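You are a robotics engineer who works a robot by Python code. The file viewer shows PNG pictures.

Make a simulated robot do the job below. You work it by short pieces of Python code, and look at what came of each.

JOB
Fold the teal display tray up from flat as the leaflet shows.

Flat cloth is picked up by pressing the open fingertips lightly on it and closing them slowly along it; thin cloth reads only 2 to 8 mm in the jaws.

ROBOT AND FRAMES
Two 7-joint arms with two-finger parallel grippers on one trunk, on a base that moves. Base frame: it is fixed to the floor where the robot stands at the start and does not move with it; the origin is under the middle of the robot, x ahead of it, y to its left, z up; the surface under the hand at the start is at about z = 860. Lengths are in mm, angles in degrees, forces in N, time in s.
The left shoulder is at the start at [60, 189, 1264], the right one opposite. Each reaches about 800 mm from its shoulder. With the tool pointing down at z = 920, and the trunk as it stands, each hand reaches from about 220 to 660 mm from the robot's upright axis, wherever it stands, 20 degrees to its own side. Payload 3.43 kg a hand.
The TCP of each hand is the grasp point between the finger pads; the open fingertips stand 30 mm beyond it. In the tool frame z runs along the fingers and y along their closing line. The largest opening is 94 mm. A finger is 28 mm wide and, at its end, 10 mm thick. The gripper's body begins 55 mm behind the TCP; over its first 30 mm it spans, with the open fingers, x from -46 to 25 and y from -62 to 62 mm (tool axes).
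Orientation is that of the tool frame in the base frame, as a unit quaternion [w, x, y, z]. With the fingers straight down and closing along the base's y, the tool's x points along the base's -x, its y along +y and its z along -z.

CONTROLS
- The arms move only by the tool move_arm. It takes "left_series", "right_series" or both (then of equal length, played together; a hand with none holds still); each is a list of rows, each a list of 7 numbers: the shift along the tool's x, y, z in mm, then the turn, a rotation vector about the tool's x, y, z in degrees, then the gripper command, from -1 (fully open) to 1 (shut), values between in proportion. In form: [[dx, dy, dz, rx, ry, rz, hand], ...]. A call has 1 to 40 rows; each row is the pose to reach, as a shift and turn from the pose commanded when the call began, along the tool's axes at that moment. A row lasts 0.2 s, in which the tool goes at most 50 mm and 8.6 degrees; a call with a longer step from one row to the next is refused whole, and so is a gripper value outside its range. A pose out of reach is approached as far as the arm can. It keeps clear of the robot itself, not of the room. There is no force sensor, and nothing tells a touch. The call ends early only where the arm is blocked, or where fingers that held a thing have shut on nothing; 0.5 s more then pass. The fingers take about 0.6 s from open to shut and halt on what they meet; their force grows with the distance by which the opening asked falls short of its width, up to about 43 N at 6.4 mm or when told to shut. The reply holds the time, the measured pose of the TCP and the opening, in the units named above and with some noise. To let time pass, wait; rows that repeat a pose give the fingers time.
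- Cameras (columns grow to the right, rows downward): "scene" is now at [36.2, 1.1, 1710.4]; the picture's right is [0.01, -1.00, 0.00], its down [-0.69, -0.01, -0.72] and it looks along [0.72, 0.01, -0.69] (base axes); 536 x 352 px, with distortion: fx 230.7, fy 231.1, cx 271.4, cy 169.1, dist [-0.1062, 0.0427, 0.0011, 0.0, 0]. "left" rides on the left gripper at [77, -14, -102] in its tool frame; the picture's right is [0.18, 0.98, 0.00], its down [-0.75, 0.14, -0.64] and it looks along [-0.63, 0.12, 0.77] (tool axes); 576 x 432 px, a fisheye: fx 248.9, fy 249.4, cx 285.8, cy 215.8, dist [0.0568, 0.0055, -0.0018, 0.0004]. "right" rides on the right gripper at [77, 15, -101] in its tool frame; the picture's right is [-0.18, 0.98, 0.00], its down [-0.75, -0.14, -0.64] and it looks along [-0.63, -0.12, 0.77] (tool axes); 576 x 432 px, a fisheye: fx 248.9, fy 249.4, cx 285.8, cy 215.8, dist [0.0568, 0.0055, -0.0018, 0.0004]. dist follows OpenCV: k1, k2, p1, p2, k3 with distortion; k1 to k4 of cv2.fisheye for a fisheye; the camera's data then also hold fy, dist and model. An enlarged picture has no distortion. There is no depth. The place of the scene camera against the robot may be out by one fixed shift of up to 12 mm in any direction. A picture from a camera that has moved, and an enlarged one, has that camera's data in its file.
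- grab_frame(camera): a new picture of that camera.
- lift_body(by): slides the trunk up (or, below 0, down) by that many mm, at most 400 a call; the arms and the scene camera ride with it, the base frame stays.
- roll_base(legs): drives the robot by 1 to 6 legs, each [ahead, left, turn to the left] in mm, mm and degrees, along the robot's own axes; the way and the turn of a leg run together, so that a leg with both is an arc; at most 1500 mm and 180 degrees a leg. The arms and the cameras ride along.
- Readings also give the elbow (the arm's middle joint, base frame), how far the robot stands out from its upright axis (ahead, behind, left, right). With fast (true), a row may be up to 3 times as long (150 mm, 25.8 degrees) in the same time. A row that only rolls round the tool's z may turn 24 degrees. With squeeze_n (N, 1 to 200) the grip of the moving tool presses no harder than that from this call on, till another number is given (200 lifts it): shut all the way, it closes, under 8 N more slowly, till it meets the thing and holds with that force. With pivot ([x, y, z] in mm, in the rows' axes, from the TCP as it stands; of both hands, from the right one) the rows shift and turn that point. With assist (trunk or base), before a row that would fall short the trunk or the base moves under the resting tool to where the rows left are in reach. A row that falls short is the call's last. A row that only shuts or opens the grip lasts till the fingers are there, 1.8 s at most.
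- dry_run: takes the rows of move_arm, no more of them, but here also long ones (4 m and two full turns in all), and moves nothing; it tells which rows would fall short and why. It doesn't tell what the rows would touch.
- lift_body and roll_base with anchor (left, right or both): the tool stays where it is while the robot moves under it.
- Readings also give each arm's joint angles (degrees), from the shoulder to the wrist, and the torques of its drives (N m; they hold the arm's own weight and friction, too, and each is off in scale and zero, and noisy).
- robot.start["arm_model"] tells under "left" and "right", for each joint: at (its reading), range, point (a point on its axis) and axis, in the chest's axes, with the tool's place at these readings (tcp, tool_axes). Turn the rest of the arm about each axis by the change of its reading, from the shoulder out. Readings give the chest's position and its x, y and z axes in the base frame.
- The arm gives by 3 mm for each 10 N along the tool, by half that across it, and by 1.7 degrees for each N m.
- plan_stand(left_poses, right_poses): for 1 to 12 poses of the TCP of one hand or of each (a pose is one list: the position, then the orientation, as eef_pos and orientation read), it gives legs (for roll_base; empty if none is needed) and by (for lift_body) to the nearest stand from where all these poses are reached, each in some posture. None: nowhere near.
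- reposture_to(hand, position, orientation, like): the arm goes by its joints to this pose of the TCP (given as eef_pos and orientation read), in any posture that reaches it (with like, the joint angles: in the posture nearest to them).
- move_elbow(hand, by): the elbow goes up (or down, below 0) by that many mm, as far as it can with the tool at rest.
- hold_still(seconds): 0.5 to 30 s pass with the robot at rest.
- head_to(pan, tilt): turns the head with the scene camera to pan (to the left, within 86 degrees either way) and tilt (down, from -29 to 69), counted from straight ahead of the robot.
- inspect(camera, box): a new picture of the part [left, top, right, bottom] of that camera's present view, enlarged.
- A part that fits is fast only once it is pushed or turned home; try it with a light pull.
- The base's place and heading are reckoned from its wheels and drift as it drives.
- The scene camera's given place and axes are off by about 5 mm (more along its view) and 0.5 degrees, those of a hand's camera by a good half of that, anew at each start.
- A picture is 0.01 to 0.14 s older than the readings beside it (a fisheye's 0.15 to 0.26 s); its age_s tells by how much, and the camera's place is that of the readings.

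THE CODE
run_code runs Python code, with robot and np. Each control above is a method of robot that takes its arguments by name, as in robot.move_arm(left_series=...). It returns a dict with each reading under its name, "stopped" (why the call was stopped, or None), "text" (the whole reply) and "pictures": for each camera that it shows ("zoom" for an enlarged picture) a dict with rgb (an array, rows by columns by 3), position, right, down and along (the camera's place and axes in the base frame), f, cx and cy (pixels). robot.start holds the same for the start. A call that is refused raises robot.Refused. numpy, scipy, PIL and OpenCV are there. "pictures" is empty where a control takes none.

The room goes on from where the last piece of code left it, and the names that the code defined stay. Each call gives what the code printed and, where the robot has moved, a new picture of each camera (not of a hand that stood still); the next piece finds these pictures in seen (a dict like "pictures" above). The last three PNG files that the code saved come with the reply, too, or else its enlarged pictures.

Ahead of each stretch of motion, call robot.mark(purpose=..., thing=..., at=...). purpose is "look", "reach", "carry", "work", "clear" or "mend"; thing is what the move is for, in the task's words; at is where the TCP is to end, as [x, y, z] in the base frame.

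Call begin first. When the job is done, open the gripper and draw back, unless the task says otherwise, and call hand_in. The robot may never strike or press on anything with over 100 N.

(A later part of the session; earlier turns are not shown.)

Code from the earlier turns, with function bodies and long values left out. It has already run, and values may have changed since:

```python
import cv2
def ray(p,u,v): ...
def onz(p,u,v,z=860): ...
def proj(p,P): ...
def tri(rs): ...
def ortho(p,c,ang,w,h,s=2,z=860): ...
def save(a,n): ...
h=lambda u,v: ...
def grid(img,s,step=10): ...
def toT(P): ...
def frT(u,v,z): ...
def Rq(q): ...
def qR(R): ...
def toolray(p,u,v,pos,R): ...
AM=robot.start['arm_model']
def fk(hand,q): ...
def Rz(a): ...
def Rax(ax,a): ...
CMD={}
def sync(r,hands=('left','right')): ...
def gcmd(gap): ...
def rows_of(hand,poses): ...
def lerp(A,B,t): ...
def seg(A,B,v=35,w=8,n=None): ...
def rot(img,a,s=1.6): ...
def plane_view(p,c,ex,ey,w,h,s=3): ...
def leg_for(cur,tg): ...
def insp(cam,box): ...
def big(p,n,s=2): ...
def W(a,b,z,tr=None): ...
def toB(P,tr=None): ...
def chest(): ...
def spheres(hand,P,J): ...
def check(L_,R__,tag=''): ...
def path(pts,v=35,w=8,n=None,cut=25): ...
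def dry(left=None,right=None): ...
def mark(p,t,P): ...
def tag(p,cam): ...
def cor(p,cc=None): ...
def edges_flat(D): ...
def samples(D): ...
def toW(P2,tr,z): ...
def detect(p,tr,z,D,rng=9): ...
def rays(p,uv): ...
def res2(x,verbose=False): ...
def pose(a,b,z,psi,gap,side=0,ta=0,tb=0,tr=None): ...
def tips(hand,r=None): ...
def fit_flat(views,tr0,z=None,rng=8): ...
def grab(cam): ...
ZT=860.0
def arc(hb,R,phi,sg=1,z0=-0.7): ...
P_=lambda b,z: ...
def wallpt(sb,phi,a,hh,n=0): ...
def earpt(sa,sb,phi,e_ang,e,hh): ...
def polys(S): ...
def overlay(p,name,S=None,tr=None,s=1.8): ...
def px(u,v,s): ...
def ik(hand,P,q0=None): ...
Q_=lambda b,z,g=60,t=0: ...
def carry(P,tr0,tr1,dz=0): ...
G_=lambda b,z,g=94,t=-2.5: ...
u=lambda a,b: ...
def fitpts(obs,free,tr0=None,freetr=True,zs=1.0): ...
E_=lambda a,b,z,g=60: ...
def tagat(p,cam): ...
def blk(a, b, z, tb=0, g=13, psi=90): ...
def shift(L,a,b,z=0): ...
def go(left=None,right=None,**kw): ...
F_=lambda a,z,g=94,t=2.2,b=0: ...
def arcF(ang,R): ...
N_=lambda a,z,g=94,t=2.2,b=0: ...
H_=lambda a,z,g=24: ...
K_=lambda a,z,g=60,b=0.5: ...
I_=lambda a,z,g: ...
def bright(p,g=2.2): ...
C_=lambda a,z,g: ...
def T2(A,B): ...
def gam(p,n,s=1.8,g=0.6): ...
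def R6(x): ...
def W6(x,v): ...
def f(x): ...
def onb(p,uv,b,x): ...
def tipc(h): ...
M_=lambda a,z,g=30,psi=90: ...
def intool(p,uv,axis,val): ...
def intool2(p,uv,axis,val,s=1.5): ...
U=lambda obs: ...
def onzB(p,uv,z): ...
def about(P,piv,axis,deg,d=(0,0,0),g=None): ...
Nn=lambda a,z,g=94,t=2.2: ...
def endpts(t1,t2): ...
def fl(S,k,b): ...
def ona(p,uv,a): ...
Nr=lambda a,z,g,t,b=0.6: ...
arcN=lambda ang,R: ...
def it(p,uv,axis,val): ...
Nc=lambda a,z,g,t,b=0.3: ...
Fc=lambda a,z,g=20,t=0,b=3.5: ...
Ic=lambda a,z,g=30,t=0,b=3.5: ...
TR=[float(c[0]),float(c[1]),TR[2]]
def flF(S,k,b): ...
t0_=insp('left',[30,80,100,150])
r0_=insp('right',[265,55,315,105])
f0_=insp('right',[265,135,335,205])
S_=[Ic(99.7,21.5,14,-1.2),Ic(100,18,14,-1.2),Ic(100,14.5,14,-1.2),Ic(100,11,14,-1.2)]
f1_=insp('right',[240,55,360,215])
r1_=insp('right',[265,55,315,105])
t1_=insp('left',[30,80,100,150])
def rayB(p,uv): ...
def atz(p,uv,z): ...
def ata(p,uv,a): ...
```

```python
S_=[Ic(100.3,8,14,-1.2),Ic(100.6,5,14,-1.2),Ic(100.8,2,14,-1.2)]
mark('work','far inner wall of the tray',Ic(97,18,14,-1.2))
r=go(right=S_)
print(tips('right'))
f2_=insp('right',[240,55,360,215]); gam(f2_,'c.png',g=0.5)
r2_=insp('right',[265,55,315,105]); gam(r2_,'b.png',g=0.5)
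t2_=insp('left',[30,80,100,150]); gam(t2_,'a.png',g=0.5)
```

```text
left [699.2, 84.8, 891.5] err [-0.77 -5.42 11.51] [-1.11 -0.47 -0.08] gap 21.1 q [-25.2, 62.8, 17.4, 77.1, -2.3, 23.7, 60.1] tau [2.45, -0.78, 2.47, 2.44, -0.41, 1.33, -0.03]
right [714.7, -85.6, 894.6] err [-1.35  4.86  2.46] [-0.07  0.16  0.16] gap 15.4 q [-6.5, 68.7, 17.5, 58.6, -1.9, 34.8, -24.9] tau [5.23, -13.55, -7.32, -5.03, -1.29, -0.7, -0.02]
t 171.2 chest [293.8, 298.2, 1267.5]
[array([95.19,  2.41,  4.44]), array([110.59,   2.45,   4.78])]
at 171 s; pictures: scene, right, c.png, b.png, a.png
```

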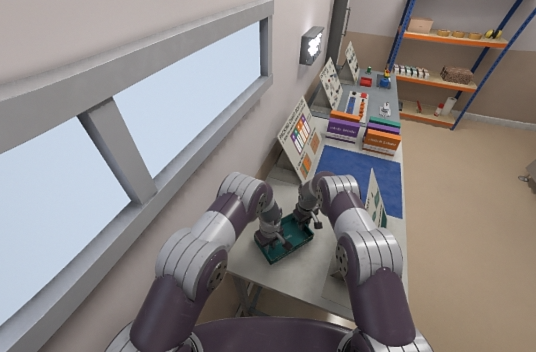

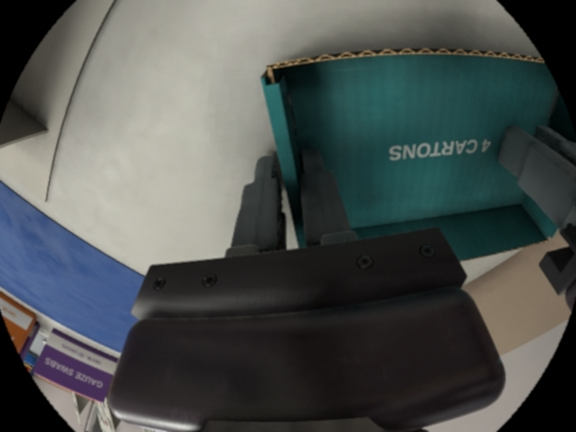

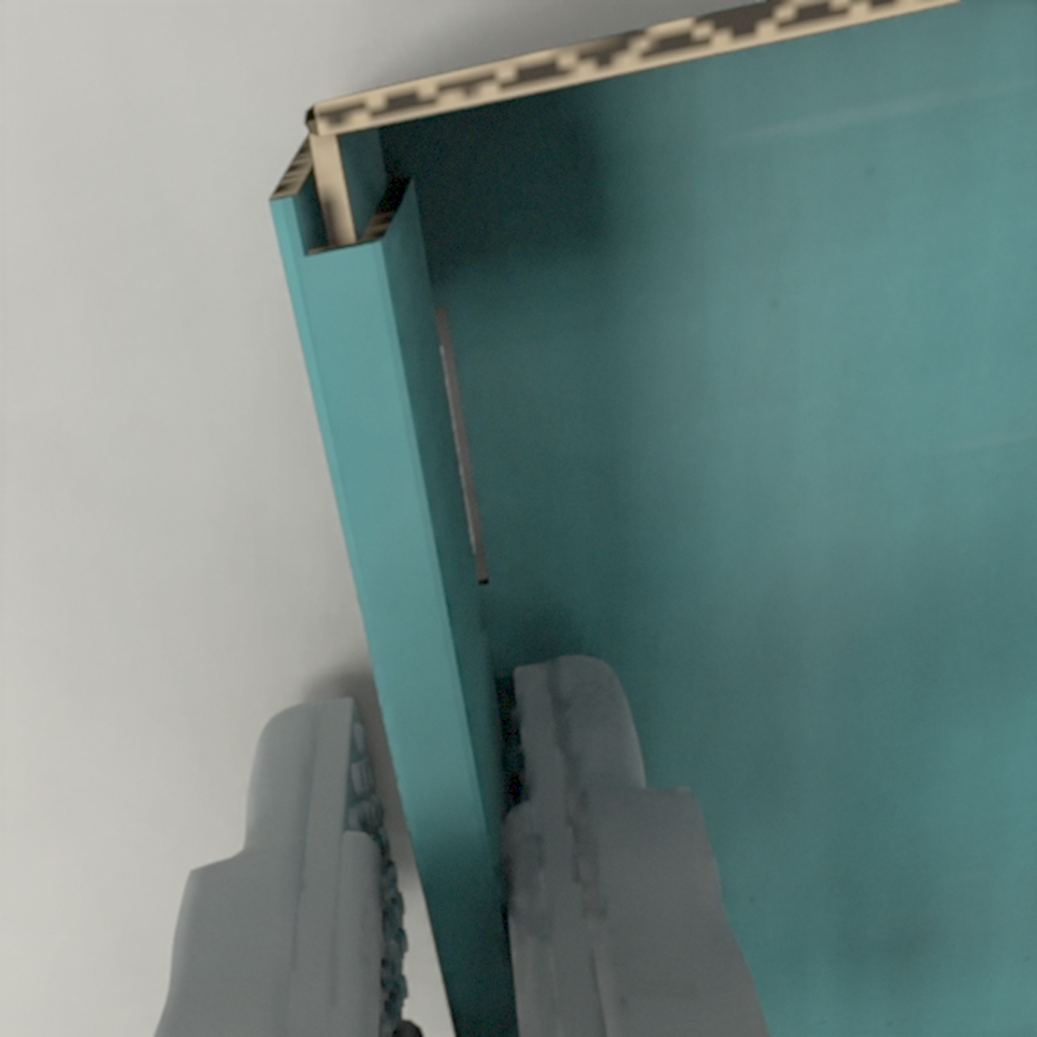

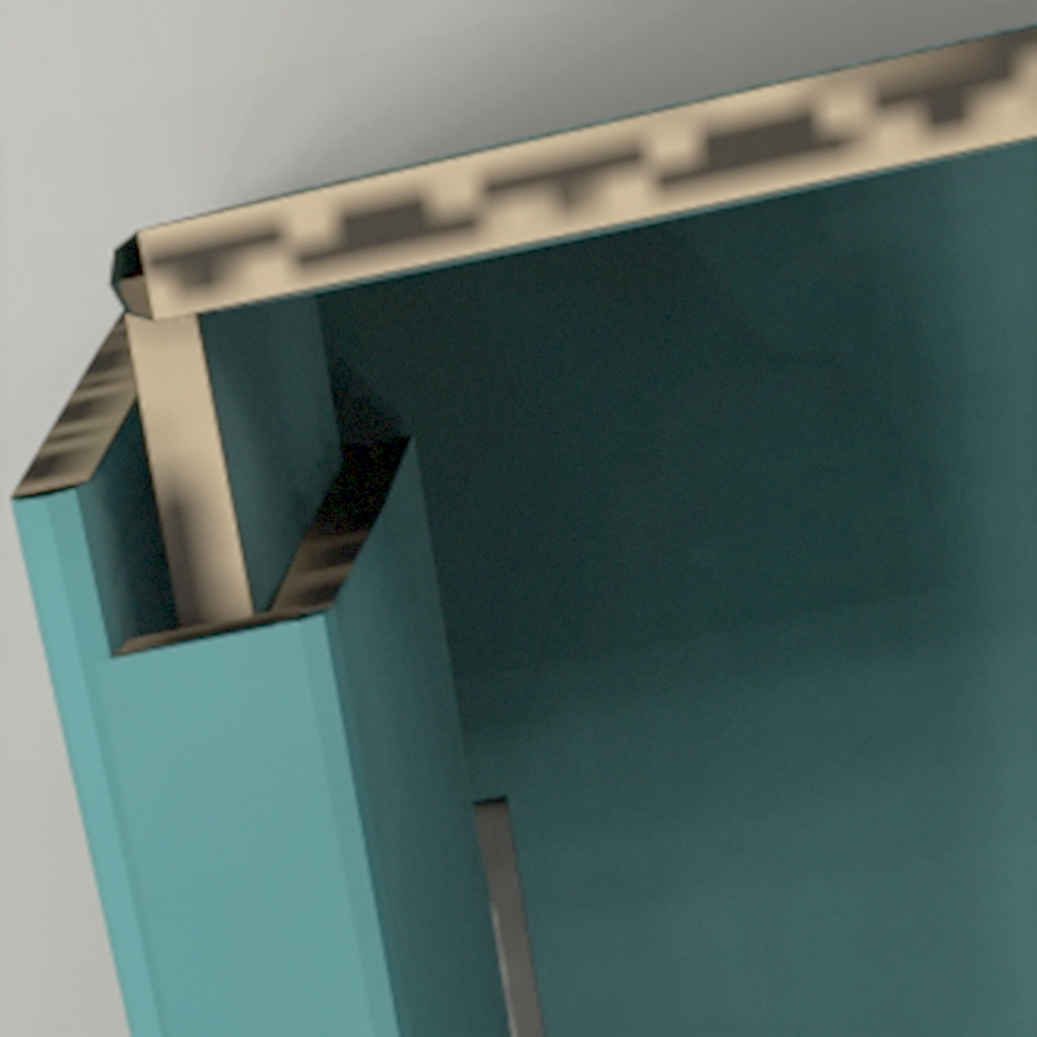

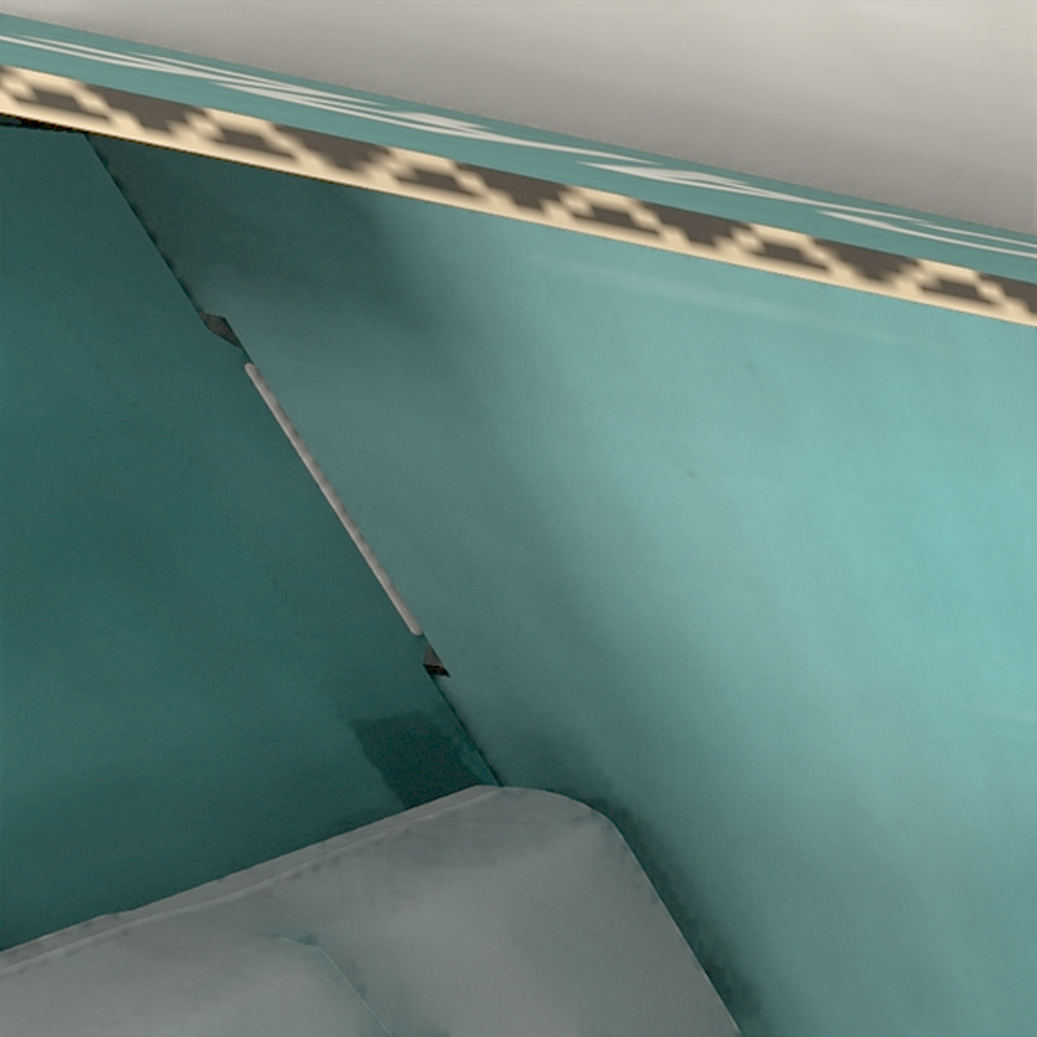

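```python
S_=[Ic(96,3.5,15,-1),Ic(92,5,20,-0.5),Ic(88.5,8,24,0),Ic(87,14,26,0)]
mark('clear','far inner wall of the tray',S_[-1])
r=go(right=S_)
print(tips('right'))
f3_=insp('scene',[280,205,325,250]); gam(f3_,'c.png',g=0.5)
r3_=insp('right',[240,55,360,215]); gam(r3_,'b.png',g=0.5)
t3_=insp('left',[30,80,100,150]); gam(t3_,'a.png',g=0.5)
```

```text
left [699.2, 84.7, 891.5] err [-0.77 -5.52 11.51] [-1.   -0.36 -0.08] gap 21.1 q [-25.1, 62.6, 17.5, 77.3, -2.2, 23.6, 60.0] tau [0.77, -1.48, 1.38, 1.71, -0.39, 0.08, 0.1]
right [714.2, -83.4, 903.8] err [-1.32 -0.1  -0.2 ] [-0.22 -0.12  0.16] gap 24.3 q [-6.5, 66.7, 17.9, 60.3, -0.4, 35.1, -26.1] tau [0.3, -15.13, -7.69, -4.48, 0.03, 0.04, 0.02]
t 172.6 chest [295.1, 296.6, 1266.9]
[array([87.97,  2.19, 13.75]), array([112.27,   2.26,  13.85])]
at 173 s; pictures: scene, right, c.png, b.png, a.png
```

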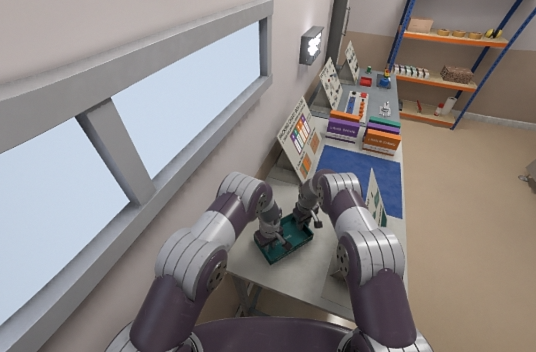

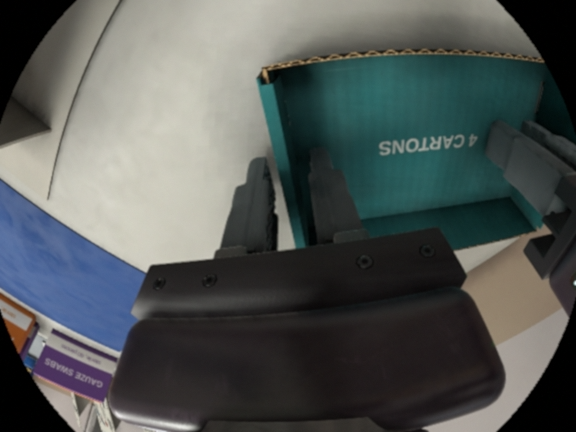

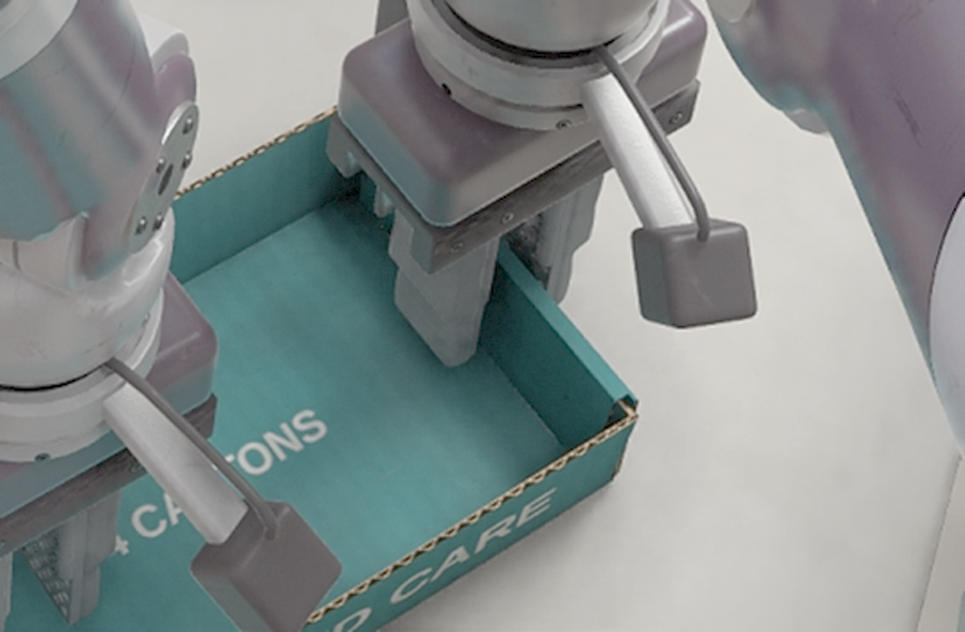

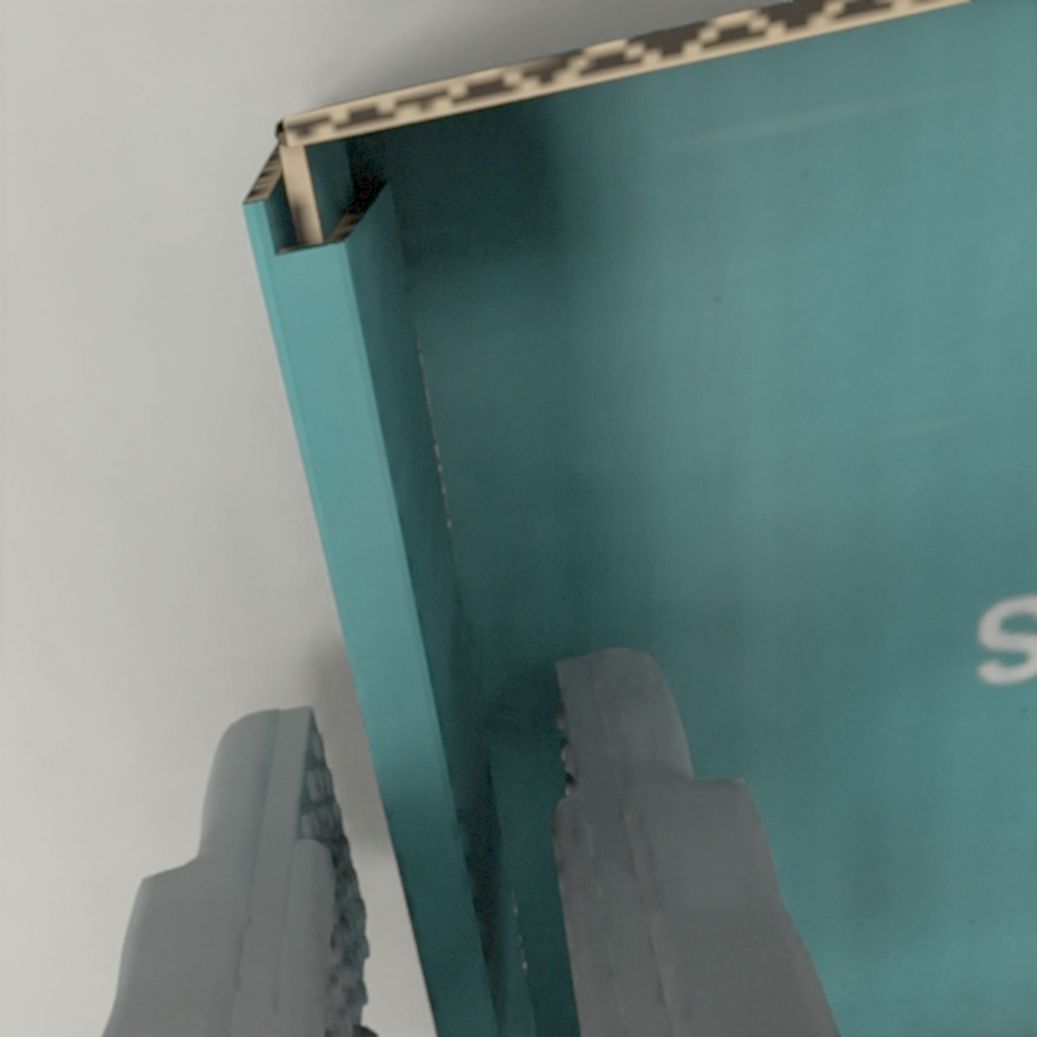

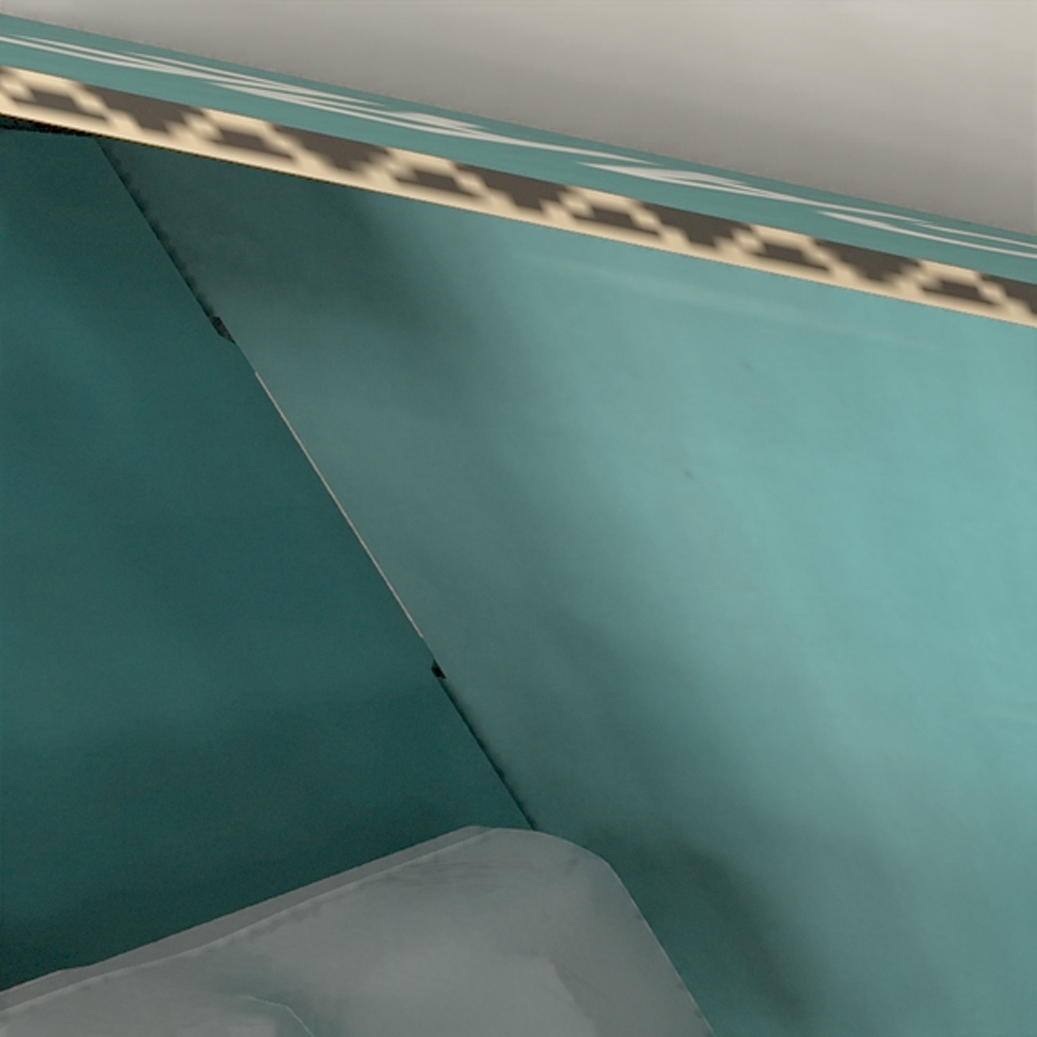

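```python
ims=[t3_]
import time
for k in range(3):
    time.sleep(1.0)
    ims.append(insp('left',[30,80,100,150]))
def crop(p,x0,y0,x1,y1,s=3,g=0.5):
    a=p['rgb'][int(y0/1.8):int(y1/1.8),int(x0/1.8):int(x1/1.8)]
    return cv2.resize(np.clip((a/255.)**g*255,0,255).astype(np.uint8),None,fx=s,fy=s,interpolation=cv2.INTER_CUBIC)
save(np.hstack([crop(p,170,280,480,710,2.2) for p in ims]),'a.png')
r4_=insp('right',[240,55,360,215]); gam(r4_,'b.png',g=0.5)
```

```text
at 173 s; pictures: a.png, b.png
```

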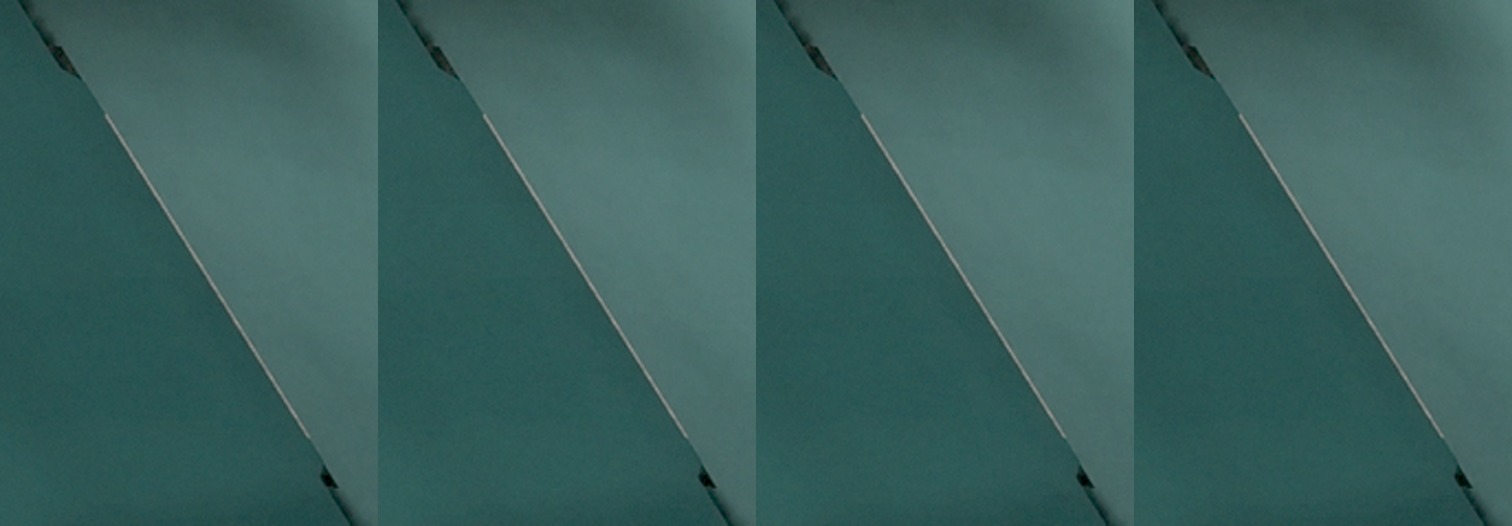

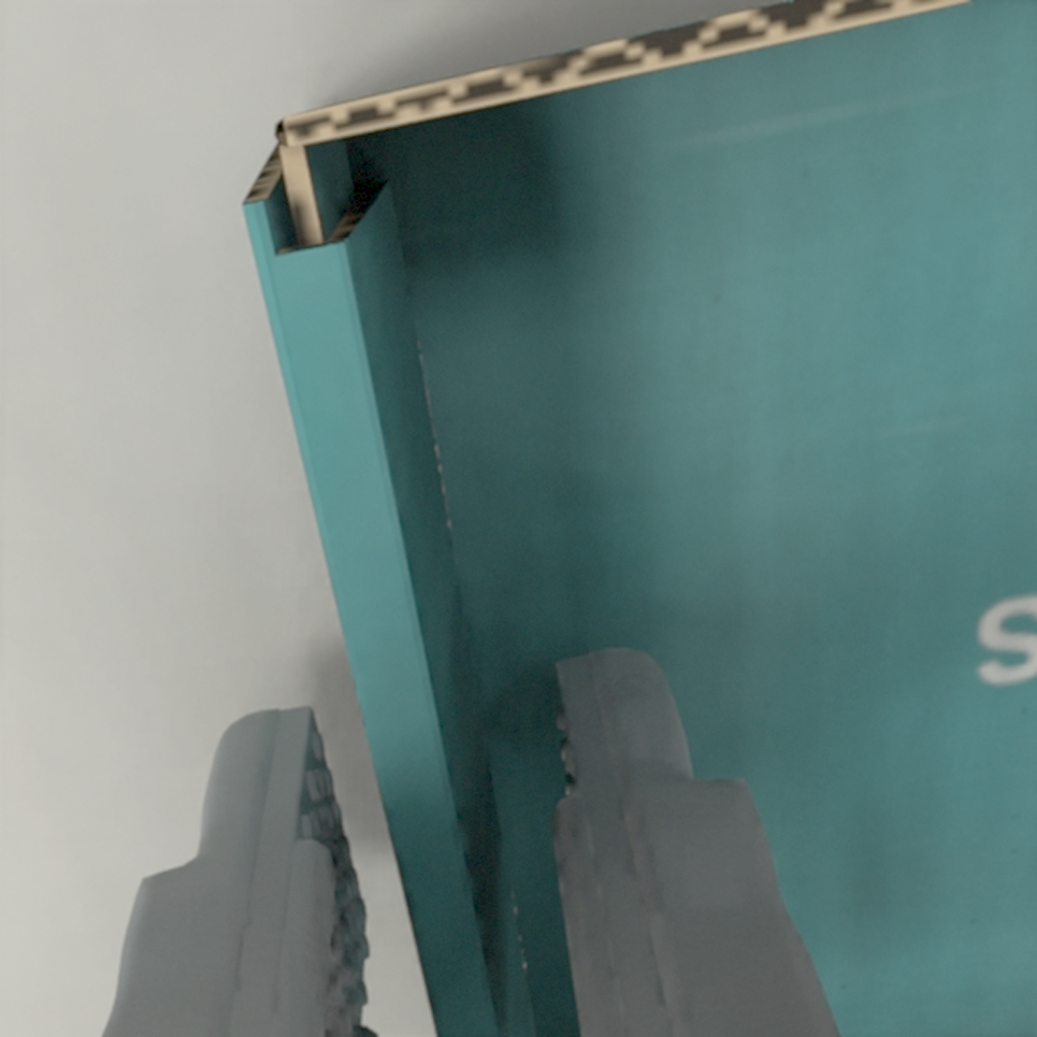

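```python
r=robot.hold_still(seconds=3);LAST=r
t4_=insp('left',[30,80,100,150])
save(np.hstack([crop(p,170,280,480,710,3.5) for p in (t3_,t4_)]),'a.png')
o4_=insp('left',[50,170,120,250]); gam(o4_,'b.png',g=0.5)
```

```text
at 176 s; pictures: scene, a.png, b.png
```

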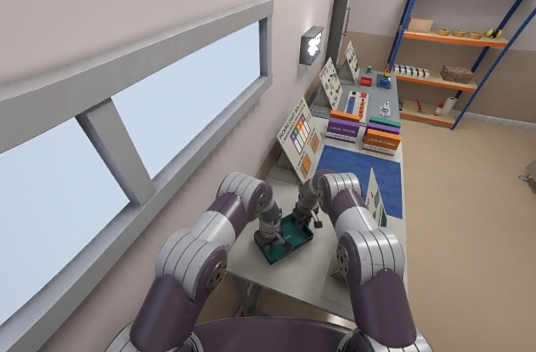

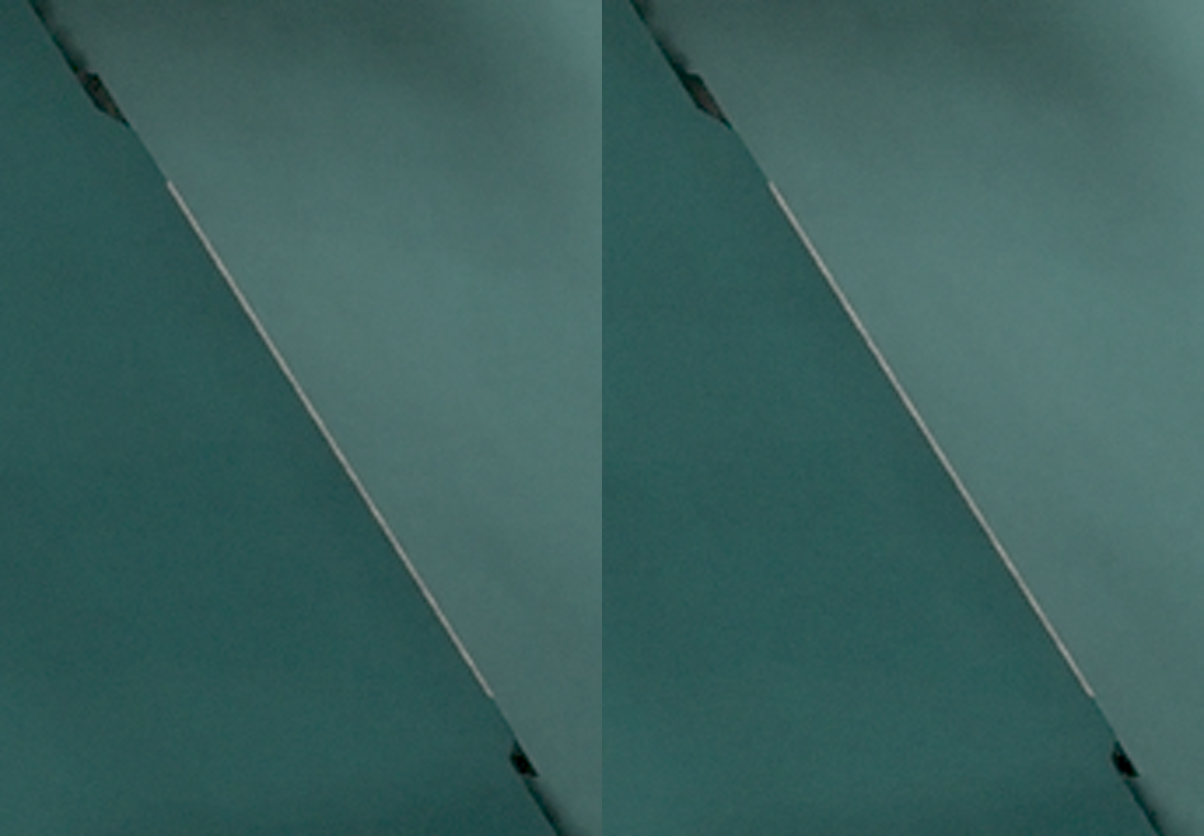

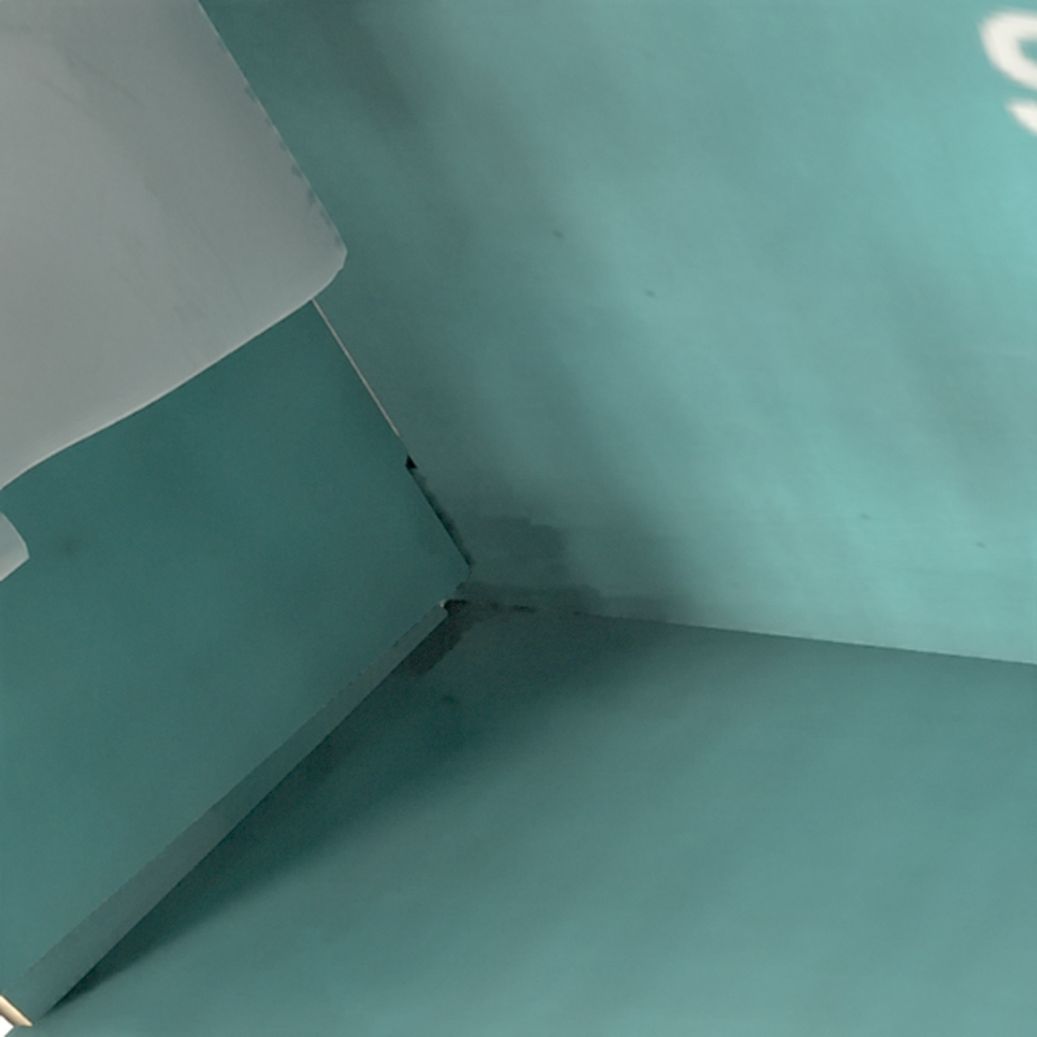

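```python
from scipy.spatial import cKDTree
def boxpts(lo,hi,s=5):
    g=[np.linspace(l,h,max(2,int((h-l)/s)+1)) for l,h in zip(lo,hi)]
    P=np.stack(np.meshgrid(*g,indexing='ij'),-1).reshape(-1,3)
    m=np.any((np.abs(P-lo)<1e-6)|(np.abs(P-hi)<1e-6),1);return P[m]
def cloud(hand,P,g):
    cy=-14 if hand=='left' else 15
    c=[boxpts([-14,-g/2-16,-55],[14,g/2+16,30]),boxpts([-46,-50,-100],[25,50,-55]),boxpts([59,cy-18,-128],[103,cy+18,-86]),boxpts([25,cy-6,-120],[70,cy+6,-95])]
    th=np.linspace(0,2*np.pi,48)
    for z in np.arange(-100,-230,-6): c.append(np.c_[46*np.cos(th),46*np.sin(th),np.full(48,z)])
    return np.vstack(c)@P[1].T+P[0]
def hd(L,R_,gl=21,gr=0):
    return cKDTree(cloud('left',L,gl)).query(cloud('right',R_,gr))[0].min()
Lnow=(np.array(LAST['left_eef_pos'],float),Rq(LAST['left_orientation']),CMD['left'][2])
piv=W(-70,8,5)
print(toB(Lnow[0]),toB(CMD['left'][0]))
for tl in (0,15,25):
    L_=about(Lnow,piv,[1,0,0],-tl)
    print('left tilt',tl,toB(L_[0]))
    for yaw in (0,20,40):
        for lean in (30,45):
            R0=pose(-94,-35,47,90,0,0,tb=-lean)
            R1=about(R0,W(-94,-35,47),[0,0,1],-yaw)
            print(tl,yaw,lean,toB(R1[0]),'hands %.0f'%hd(L_,R1),end=' ');check(L_,R1)
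```

```text
[-68.74  -0.38  31.5 ] [-74.2    0.7   19.99]
left tilt 0 [-68.74  -0.38  31.5 ]
0 0 30 [-94.   -50.    72.98] hands 1  arms -33 (47, 42) leaflet 112 wall 75 L [-25.  63.  18.  77.  -2.  24.  60.] 0 R [-28.  53.  18. 116.  -4. -37.  -1.] 0
0 0 45 [-94.   -56.21  68.21] hands 1  arms -44 (47, 37) leaflet 86 wall 75 L [-25.  63.  18.  77.  -2.  24.  60.] 0 R [-27.  61.  18. 121.  -5. -65.  -2.] 0
0 20 30 [-99.13 -49.1   72.98] hands 1  arms -34 (15, 21) leaflet 144 wall 75 L [-25.  63.  18.  77.  -2.  24.  60.] 0 R [-36.  53.  18. 115.  20. -35.   4.] 0
0 20 45 [-101.26  -54.93   68.21] hands 1  arms -46 (14, 15) leaflet 137 wall 75 L [-25.  63.  18.  77.  -2.  24.  60.] 0 R [-40.  61.  18. 119.  22. -61.   9.] 0
0 40 30 [-103.64  -46.49   72.98] hands 1  arms -53 (14, 21) leaflet 157 wall 75 L [-25.  63.  18.  77.  -2.  24.  60.] 0 R [-42.  53.  18. 110.  48. -30.   1.] 0
0 40 45 [-107.64  -51.25   68.21] hands 4  arms -61 (12, 15) leaflet 157 wall 75 L [-25.  63.  18.  77.  -2.  24.  60.] 0 R [-49.  60.  18. 111.  50. -51.  10.] 0
left tilt 15 [-68.74   6.77  32.76]
15 0 30 [-94.   -50.    72.98] hands 0  arms -30 (47, 37) leaflet 112 wall 69 L [-19.  68.  17.  64.  16.  42.  38.] 0 R [-28.  53.  18. 116.  -4. -37.  -1.] 0
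15 0 45 [-94.   -56.21  68.21] hands 1  arms -3 (47, 37) leaflet 86 wall 69 L [-19.  68.  17.  64.  16.  42.  38.] 0 R [-27.  61.  18. 121.  -5. -65.  -2.] 0
15 20 30 [-99.13 -49.1   72.98] hands 1  arms -17 (47, 37) leaflet 144 wall 69 L [-19.  68.  17.  64.  16.  42.  38.] 0 R [-36.  53.  18. 115.  20. -35.   4.] 0
15 20 45 [-101.26  -54.93   68.21] hands 3  arms -12 (14, 19) leaflet 137 wall 69 L [-19.  68.  17.  64.  16.  42.  38.] 0 R [-40.  61.  18. 119.  22. -61.   9.] 0
15 40 30 [-103.64  -46.49   72.98] hands 2  arms -32 (14, 23) leaflet 180 wall 69 L [-19.  68.  17.  64.  16.  42.  38.] 0 R [-42.  53.  18. 110.  48. -30.   1.] 0
15 40 45 [-107.64  -51.25   68.21] hands 15  arms -38 (12, 19) leaflet 181 wall 69 L [-19.  68.  17.  64.  16.  42.  38.] 0 R [-49.  60.  18. 111.  50. -51.  10.] 0
left tilt 25 [-68.74  11.61  32.56]
25 0 30 [-94.   -50.    72.98] hands 2  arms -2 (47, 37) leaflet 112 wall 44 L [-15.  79.   5.  61.  21.  55.  33.] 0 R [-28.  53.  18. 116.  -4. -37.  -1.] 0
25 0 45 [-94.   -56.21  68.21] hands 21  arms 26 (47, 37) leaflet 86 wall 44 L [-15.  79.   5.  61.  21.  55.  33.] 0 R [-27.  61.  18. 121.  -5. -65.  -2.] 0
25 20 30 [-99.13 -49.1   72.98] hands 6  arms 10 (14, 23) leaflet 144 wall 44 L [-15.  79.   5.  61.  21.  55.  33.] 0 R [-36.  53.  18. 115.  20. -35.   4.] 0
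25 20 45 [-101.26  -54.93   68.21] hands 27  arms 3 (13, 21) leaflet 137 wall 44 L [-15.  79.   5.  61.  21.  55.  33.] 0 R [-40.  61.  18. 119.  22. -61.   9.] 0
25 40 30 [-103.64  -46.49   72.98] hands 13  arms -16 (13, 23) leaflet 180 wall 44 L [-15.  79.   5.  61.  21.  55.  33.] 0 R [-42.  53.  18. 110.  48. -30.   1.] 0
25 40 45 [-107.64  -51.25   68.21] hands 23  arms -29 (12, 22) leaflet 181 wall 44 L [-15.  79.   5.  61.  21.  55.  33.] 0 R [-49.  60.  18. 111.  50. -51.  10.] 0
at 176 s; pictures: none, as the robot has not moved
```

```python
def RP(a,b,z,lean=45,yaw=8,ta=5,g=0):
    # (a,b,z): lowest corner of the shut fingertips
    R0=pose(a,b,z,90,g,0,tb=-lean)
    R0=(R0[0]-R0[1]@np.array([10.4,0,-0.6]),R0[1],R0[2])
    return about(about(R0,W(a,b,z),[0,1,0],ta),W(a,b,z),[0,0,1],-yaw)
piv=W(-70,10,3)
for tl in (20,24):
    L_=about(Lnow,piv,[1,0,0],-tl)
    for yaw in (5,15):
        for lean in (45,52):
            R1=RP(-93,-42,45,lean,yaw)
            print(tl,yaw,lean,toB(R1[0]),'low %.0f'%(cloud('right',R1,0)[3000:,2].min()-ZT),'hands %.0f'%hd(L_,R1),end=' ');check(L_,R1)
print(AM['right']['range'],AM['left']['range'],LAST['left_elbow'] if 'left_elbow' in LAST else [k for k in LAST])
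n0_=insp('left',[270,55,390,215]); gam(n0_,'a.png',g=0.5)
n1_=insp('right',[470,50,576,250]); gam(n1_,'b.png',g=0.5)
```

```text
20 5 45 [-91.73 -55.6   73.04] low 187 hands 9  arms 15 (47, 38) leaflet 83 wall 58 L [-17.  71.  17.  58.  19.  49.  35.] 0 R [-26.  61.  18. 121.  -5. -65.   5.] 0
20 5 52 [-92.18 -58.9   71.2 ] low 162 hands 20  arms 28 (47, 38) leaflet 80 wall 58 L [-17.  71.  17.  58.  19.  49.  35.] 0 R [-27.  66.  18. 122.  -4. -77.   4.] 0
20 15 45 [-94.11 -55.61  73.04] low 187 hands 12  arms 20 (15, 20) leaflet 106 wall 58 L [-17.  71.  17.  58.  19.  49.  35.] 0 R [-33.  61.  18. 121.   8. -65.  11.] 0
20 15 52 [-95.13 -58.79  71.2 ] low 162 hands 24  arms 8 (14, 15) leaflet 109 wall 58 L [-17.  71.  17.  58.  19.  49.  35.] 0 R [-35.  66.  18. 121.  10. -77.  12.] 0
24 5 45 [-91.73 -55.6   73.04] low 187 hands 19  arms 26 (47, 38) leaflet 83 wall 46 L [-16.  74.  15.  55.  20.  55.  33.] 0 R [-26.  61.  18. 121.  -5. -65.   5.] 0
24 5 52 [-92.18 -58.9   71.2 ] low 162 hands 31  arms 38 (54, 51) leaflet 80 wall 46 L [-16.  74.  15.  55.  20.  55.  33.] 0 R [-27.  66.  18. 122.  -4. -77.   4.] 0
24 15 45 [-94.11 -55.61  73.04] low 187 hands 23  arms 27 (15, 21) leaflet 106 wall 46 L [-16.  74.  15.  55.  20.  55.  33.] 0 R [-33.  61.  18. 121.   8. -65.  11.] 0
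24 15 52 [-95.13 -58.79  71.2 ] low 162 hands 32  arms 17 (14, 15) leaflet 109 wall 46 L [-16.  74.  15.  55.  20.  55.  33.] 0 R [-35.  66.  18. 121.  10. -77.  12.] 0
[[-129.0, 129.0], [-18.0, 155.0], [-26.0, 95.0], [2.0, 147.0], [-164.0, 164.0], [-115.0, 55.0], [-172.0, 172.0]] [[-129.0, 129.0], [-18.0, 155.0], [-26.0, 95.0], [2.0, 147.0], [-164.0, 164.0], [-115.0, 55.0], [-172.0, 172.0]] [617.5, 188.9, 1335.0]
at 176 s; pictures: a.png, b.png
```

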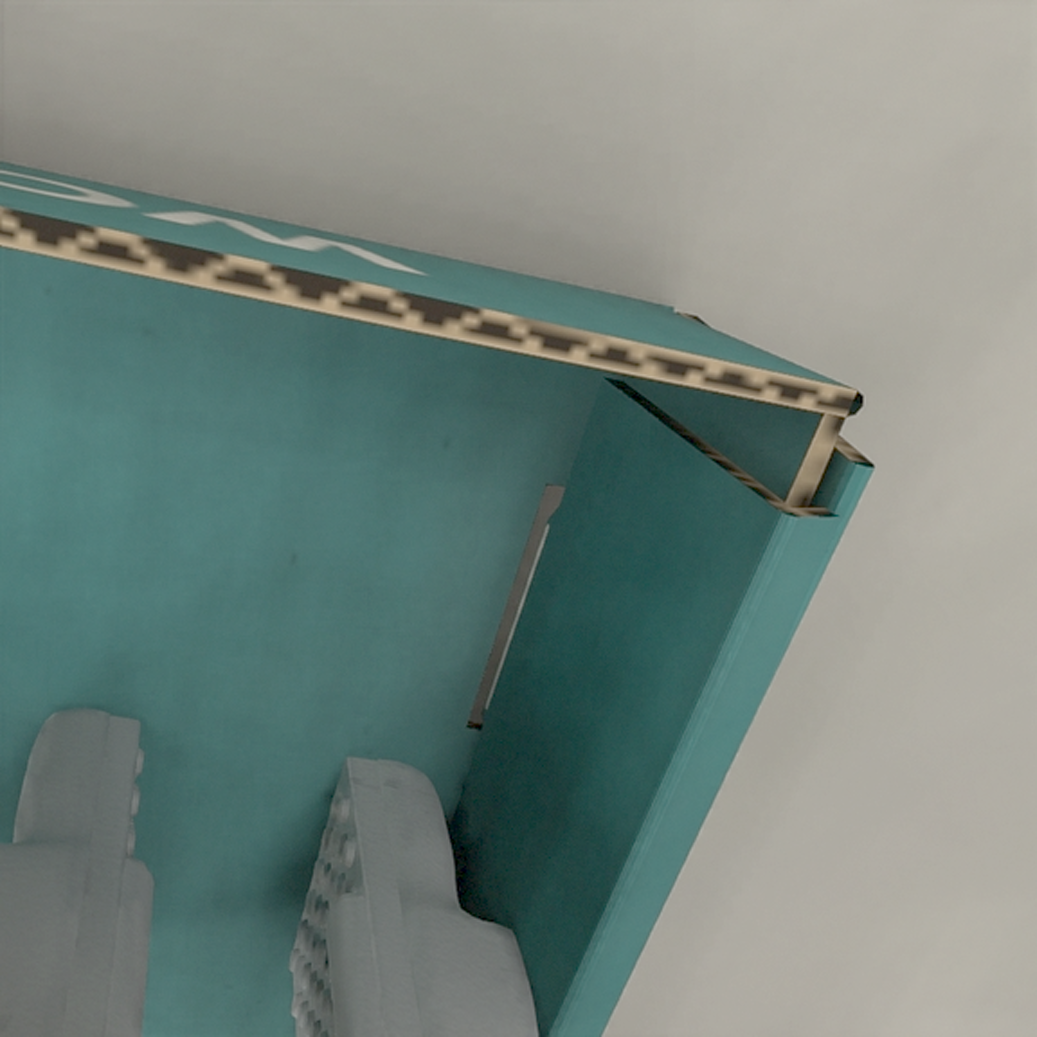

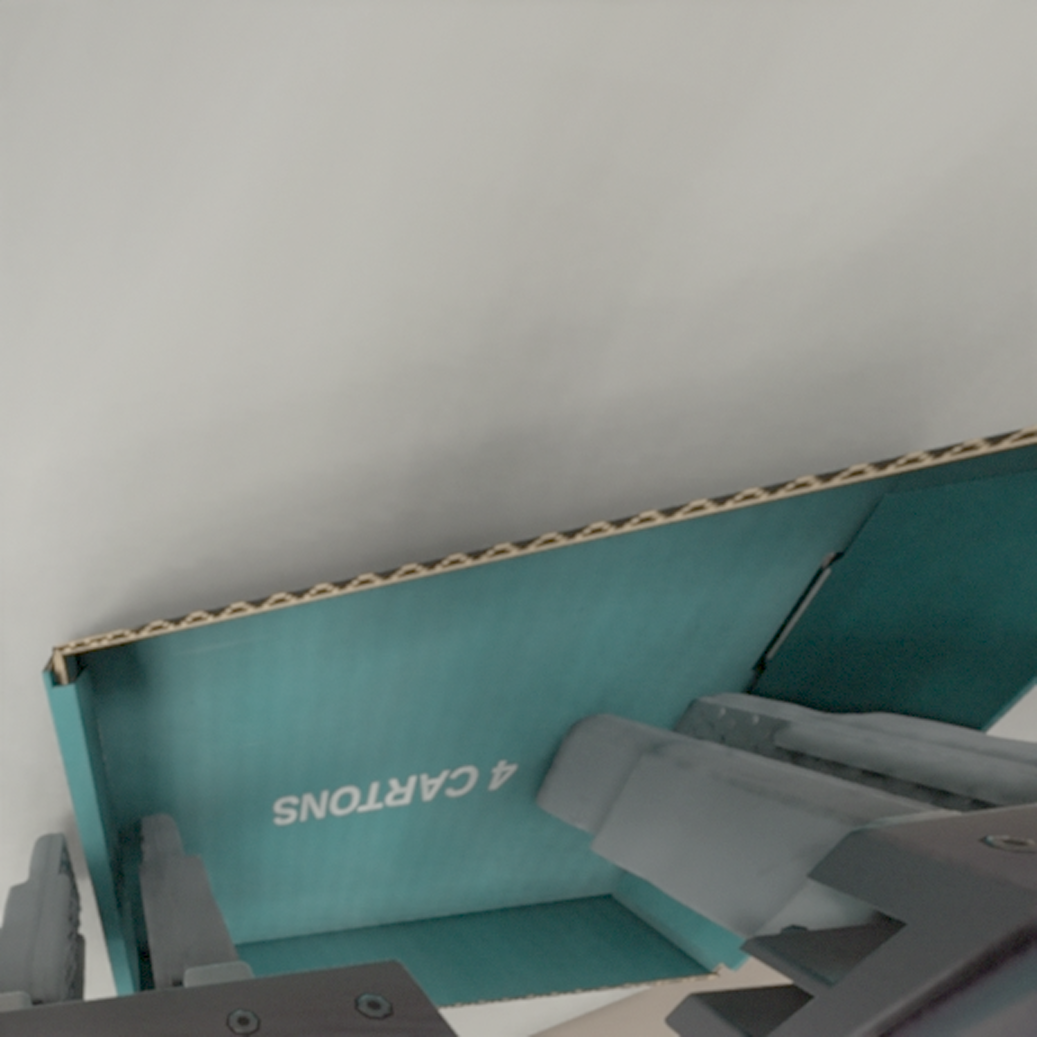

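```python
n2_=insp('right',[520,70,560,120]); gam(n2_,'a.png',g=0.5)
print('rim end pts (left cam)',[atz(n0_,x,46) for x in [(783,514),(836,516),(873,466)]],'slot',[atz(n0_,x,2) for x in [(547,485),(467,727)]],'corner',atz(n0_,(855,402),44))
piv=W(-70,10,3)
def low(P):
    c=cloud('right',P,0);m=np.linalg.norm(c-P[0],axis=1)>70;return c[m,2].min()-ZT
Rk=[CMD['right'],Ic(86.5,62,26,0),RP(20,-55,85,30,4,3),RP(-60,-55,72,48,8,5),RP(-93,-42,58,48,8,5)]
Rs=path(Rk,v=25,w=6,cut=14)
n=len(Rs);print(n)
tl=np.clip(np.arange(1,n+1)/7,0,1)*24
for i in range(n):
    L_=about(Lnow,piv,[1,0,0],-tl[i])
    print(i,toB(Rs[i][0]),'g %.0f'%((1-Rs[i][2])*47),'low %.0f'%low(Rs[i]),'hands %.0f'%hd(L_,Rs[i]),end=' ');check(L_,Rs[i])
```

```text
rim end pts (left cam) [array([-93.26, -56.25,  46.  ]), array([-96.6 , -56.71,  46.  ]), array([-97.43, -59.91,  46.  ])] slot [array([-91.59, -43.28,   2.  ]), array([-91.49, -18.22,   2.  ])] corner [-95.58 -62.75  44.  ]
12
0 [99.75  3.5  68.09] g 26 low 123 hands 66  arms 41 (42, 46) leaflet 118 wall 75 L [-23.  64.  17.  74.   4.  28.  53.] 0 R [ -7.  64.  18.  61.  -0.  37. -26.] 0
1 [95.7   0.36 90.79] g 25 low 145 hands 63  arms 49 (35, 41) leaflet 106 wall 75 L [-22.  65.  17.  72.   9.  32.  47.] 0 R [ -7.  59.  18.  67.   1.  35. -27.] 0
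2 [ 80.93 -11.75  97.6 ] g 20 low 149 hands 51  arms 36 (35, 41) leaflet 93 wall 75 L [-21.  66.  17.  69.  12.  36.  43.] 0 R [ -6.  54.  18.  79.   9.  23. -33.] 0
3 [ 66.09 -23.93 102.08] g 15 low 149 hands 42  arms 25 (47, 46) leaflet 74 wall 71 L [-19.  67.  17.  65.  15.  41.  39.] 0 R [ -6.  50.  18.  90.  29.  13. -53.] 0
4 [ 51.26 -36.12 106.55] g 10 low 149 hands 36  arms 15 (47, 46) leaflet 61 wall 64 L [-18.  69.  17.  62.  17.  45.  37.] 0 R [  -6.   47.   18.   99.   93.    9. -116.] 0
5 [ 36.42 -48.3  111.03] g 5 low 147 hands 23  arms 6 (47, 41) leaflet 55 wall 57 L [-17.  71.  17.  58.  19.  50.  35.] 0 R [  -6.   45.   18.  108.  137.   17. -159.] 0
6 [ 20.11 -59.14 114.13] g 1 low 137 hands 13  arms 11 (47, 41) leaflet 42 wall 46 L [-16.  74.  15.  55.  20.  55.  33.] 0 R [ -6.  45.  18. 115. -29. -28.   8.] 0
7 [ -2.41 -63.5  110.85] g 0 low 121 hands 18  arms 12 (47, 41) leaflet 36 wall 46 L [-16.  74.  15.  55.  20.  55.  33.] 0 R [ -9.  47.  18. 120. -21. -40.   3.] 0
8 [-25.88 -66.19 106.12] g 0 low 104 hands 24  arms 21 (47, 40) leaflet 36 wall 46 L [-16.  74.  15.  55.  20.  55.  33.] 0 R [-13.  51.  18. 124. -15. -53.   1.] 0
9 [-49.35 -68.76 101.33] g 0 low 88 hands 32  arms 31 (47, 40) leaflet 43 wall 46 L [-16.  74.  15.  55.  20.  55.  33.] 0 R [-17.  55.  18. 126. -10. -65.   2.] 0
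10 [-71.86 -65.29  94.14] g 0 low 75 hands 30  arms 34 (47, 39) leaflet 62 wall 46 L [-16.  74.  15.  55.  20.  55.  33.] 0 R [-23.  59.  18. 126.  -5. -70.   4.] 0
11 [-92.71 -57.08  85.3 ] g 0 low 66 hands 23  arms 30 (47, 38) leaflet 85 wall 46 L [-16.  74.  15.  55.  20.  55.  33.] 0 R [-29.  60.  18. 124.  -1. -70.   6.] 0
at 176 s; pictures: a.png
```

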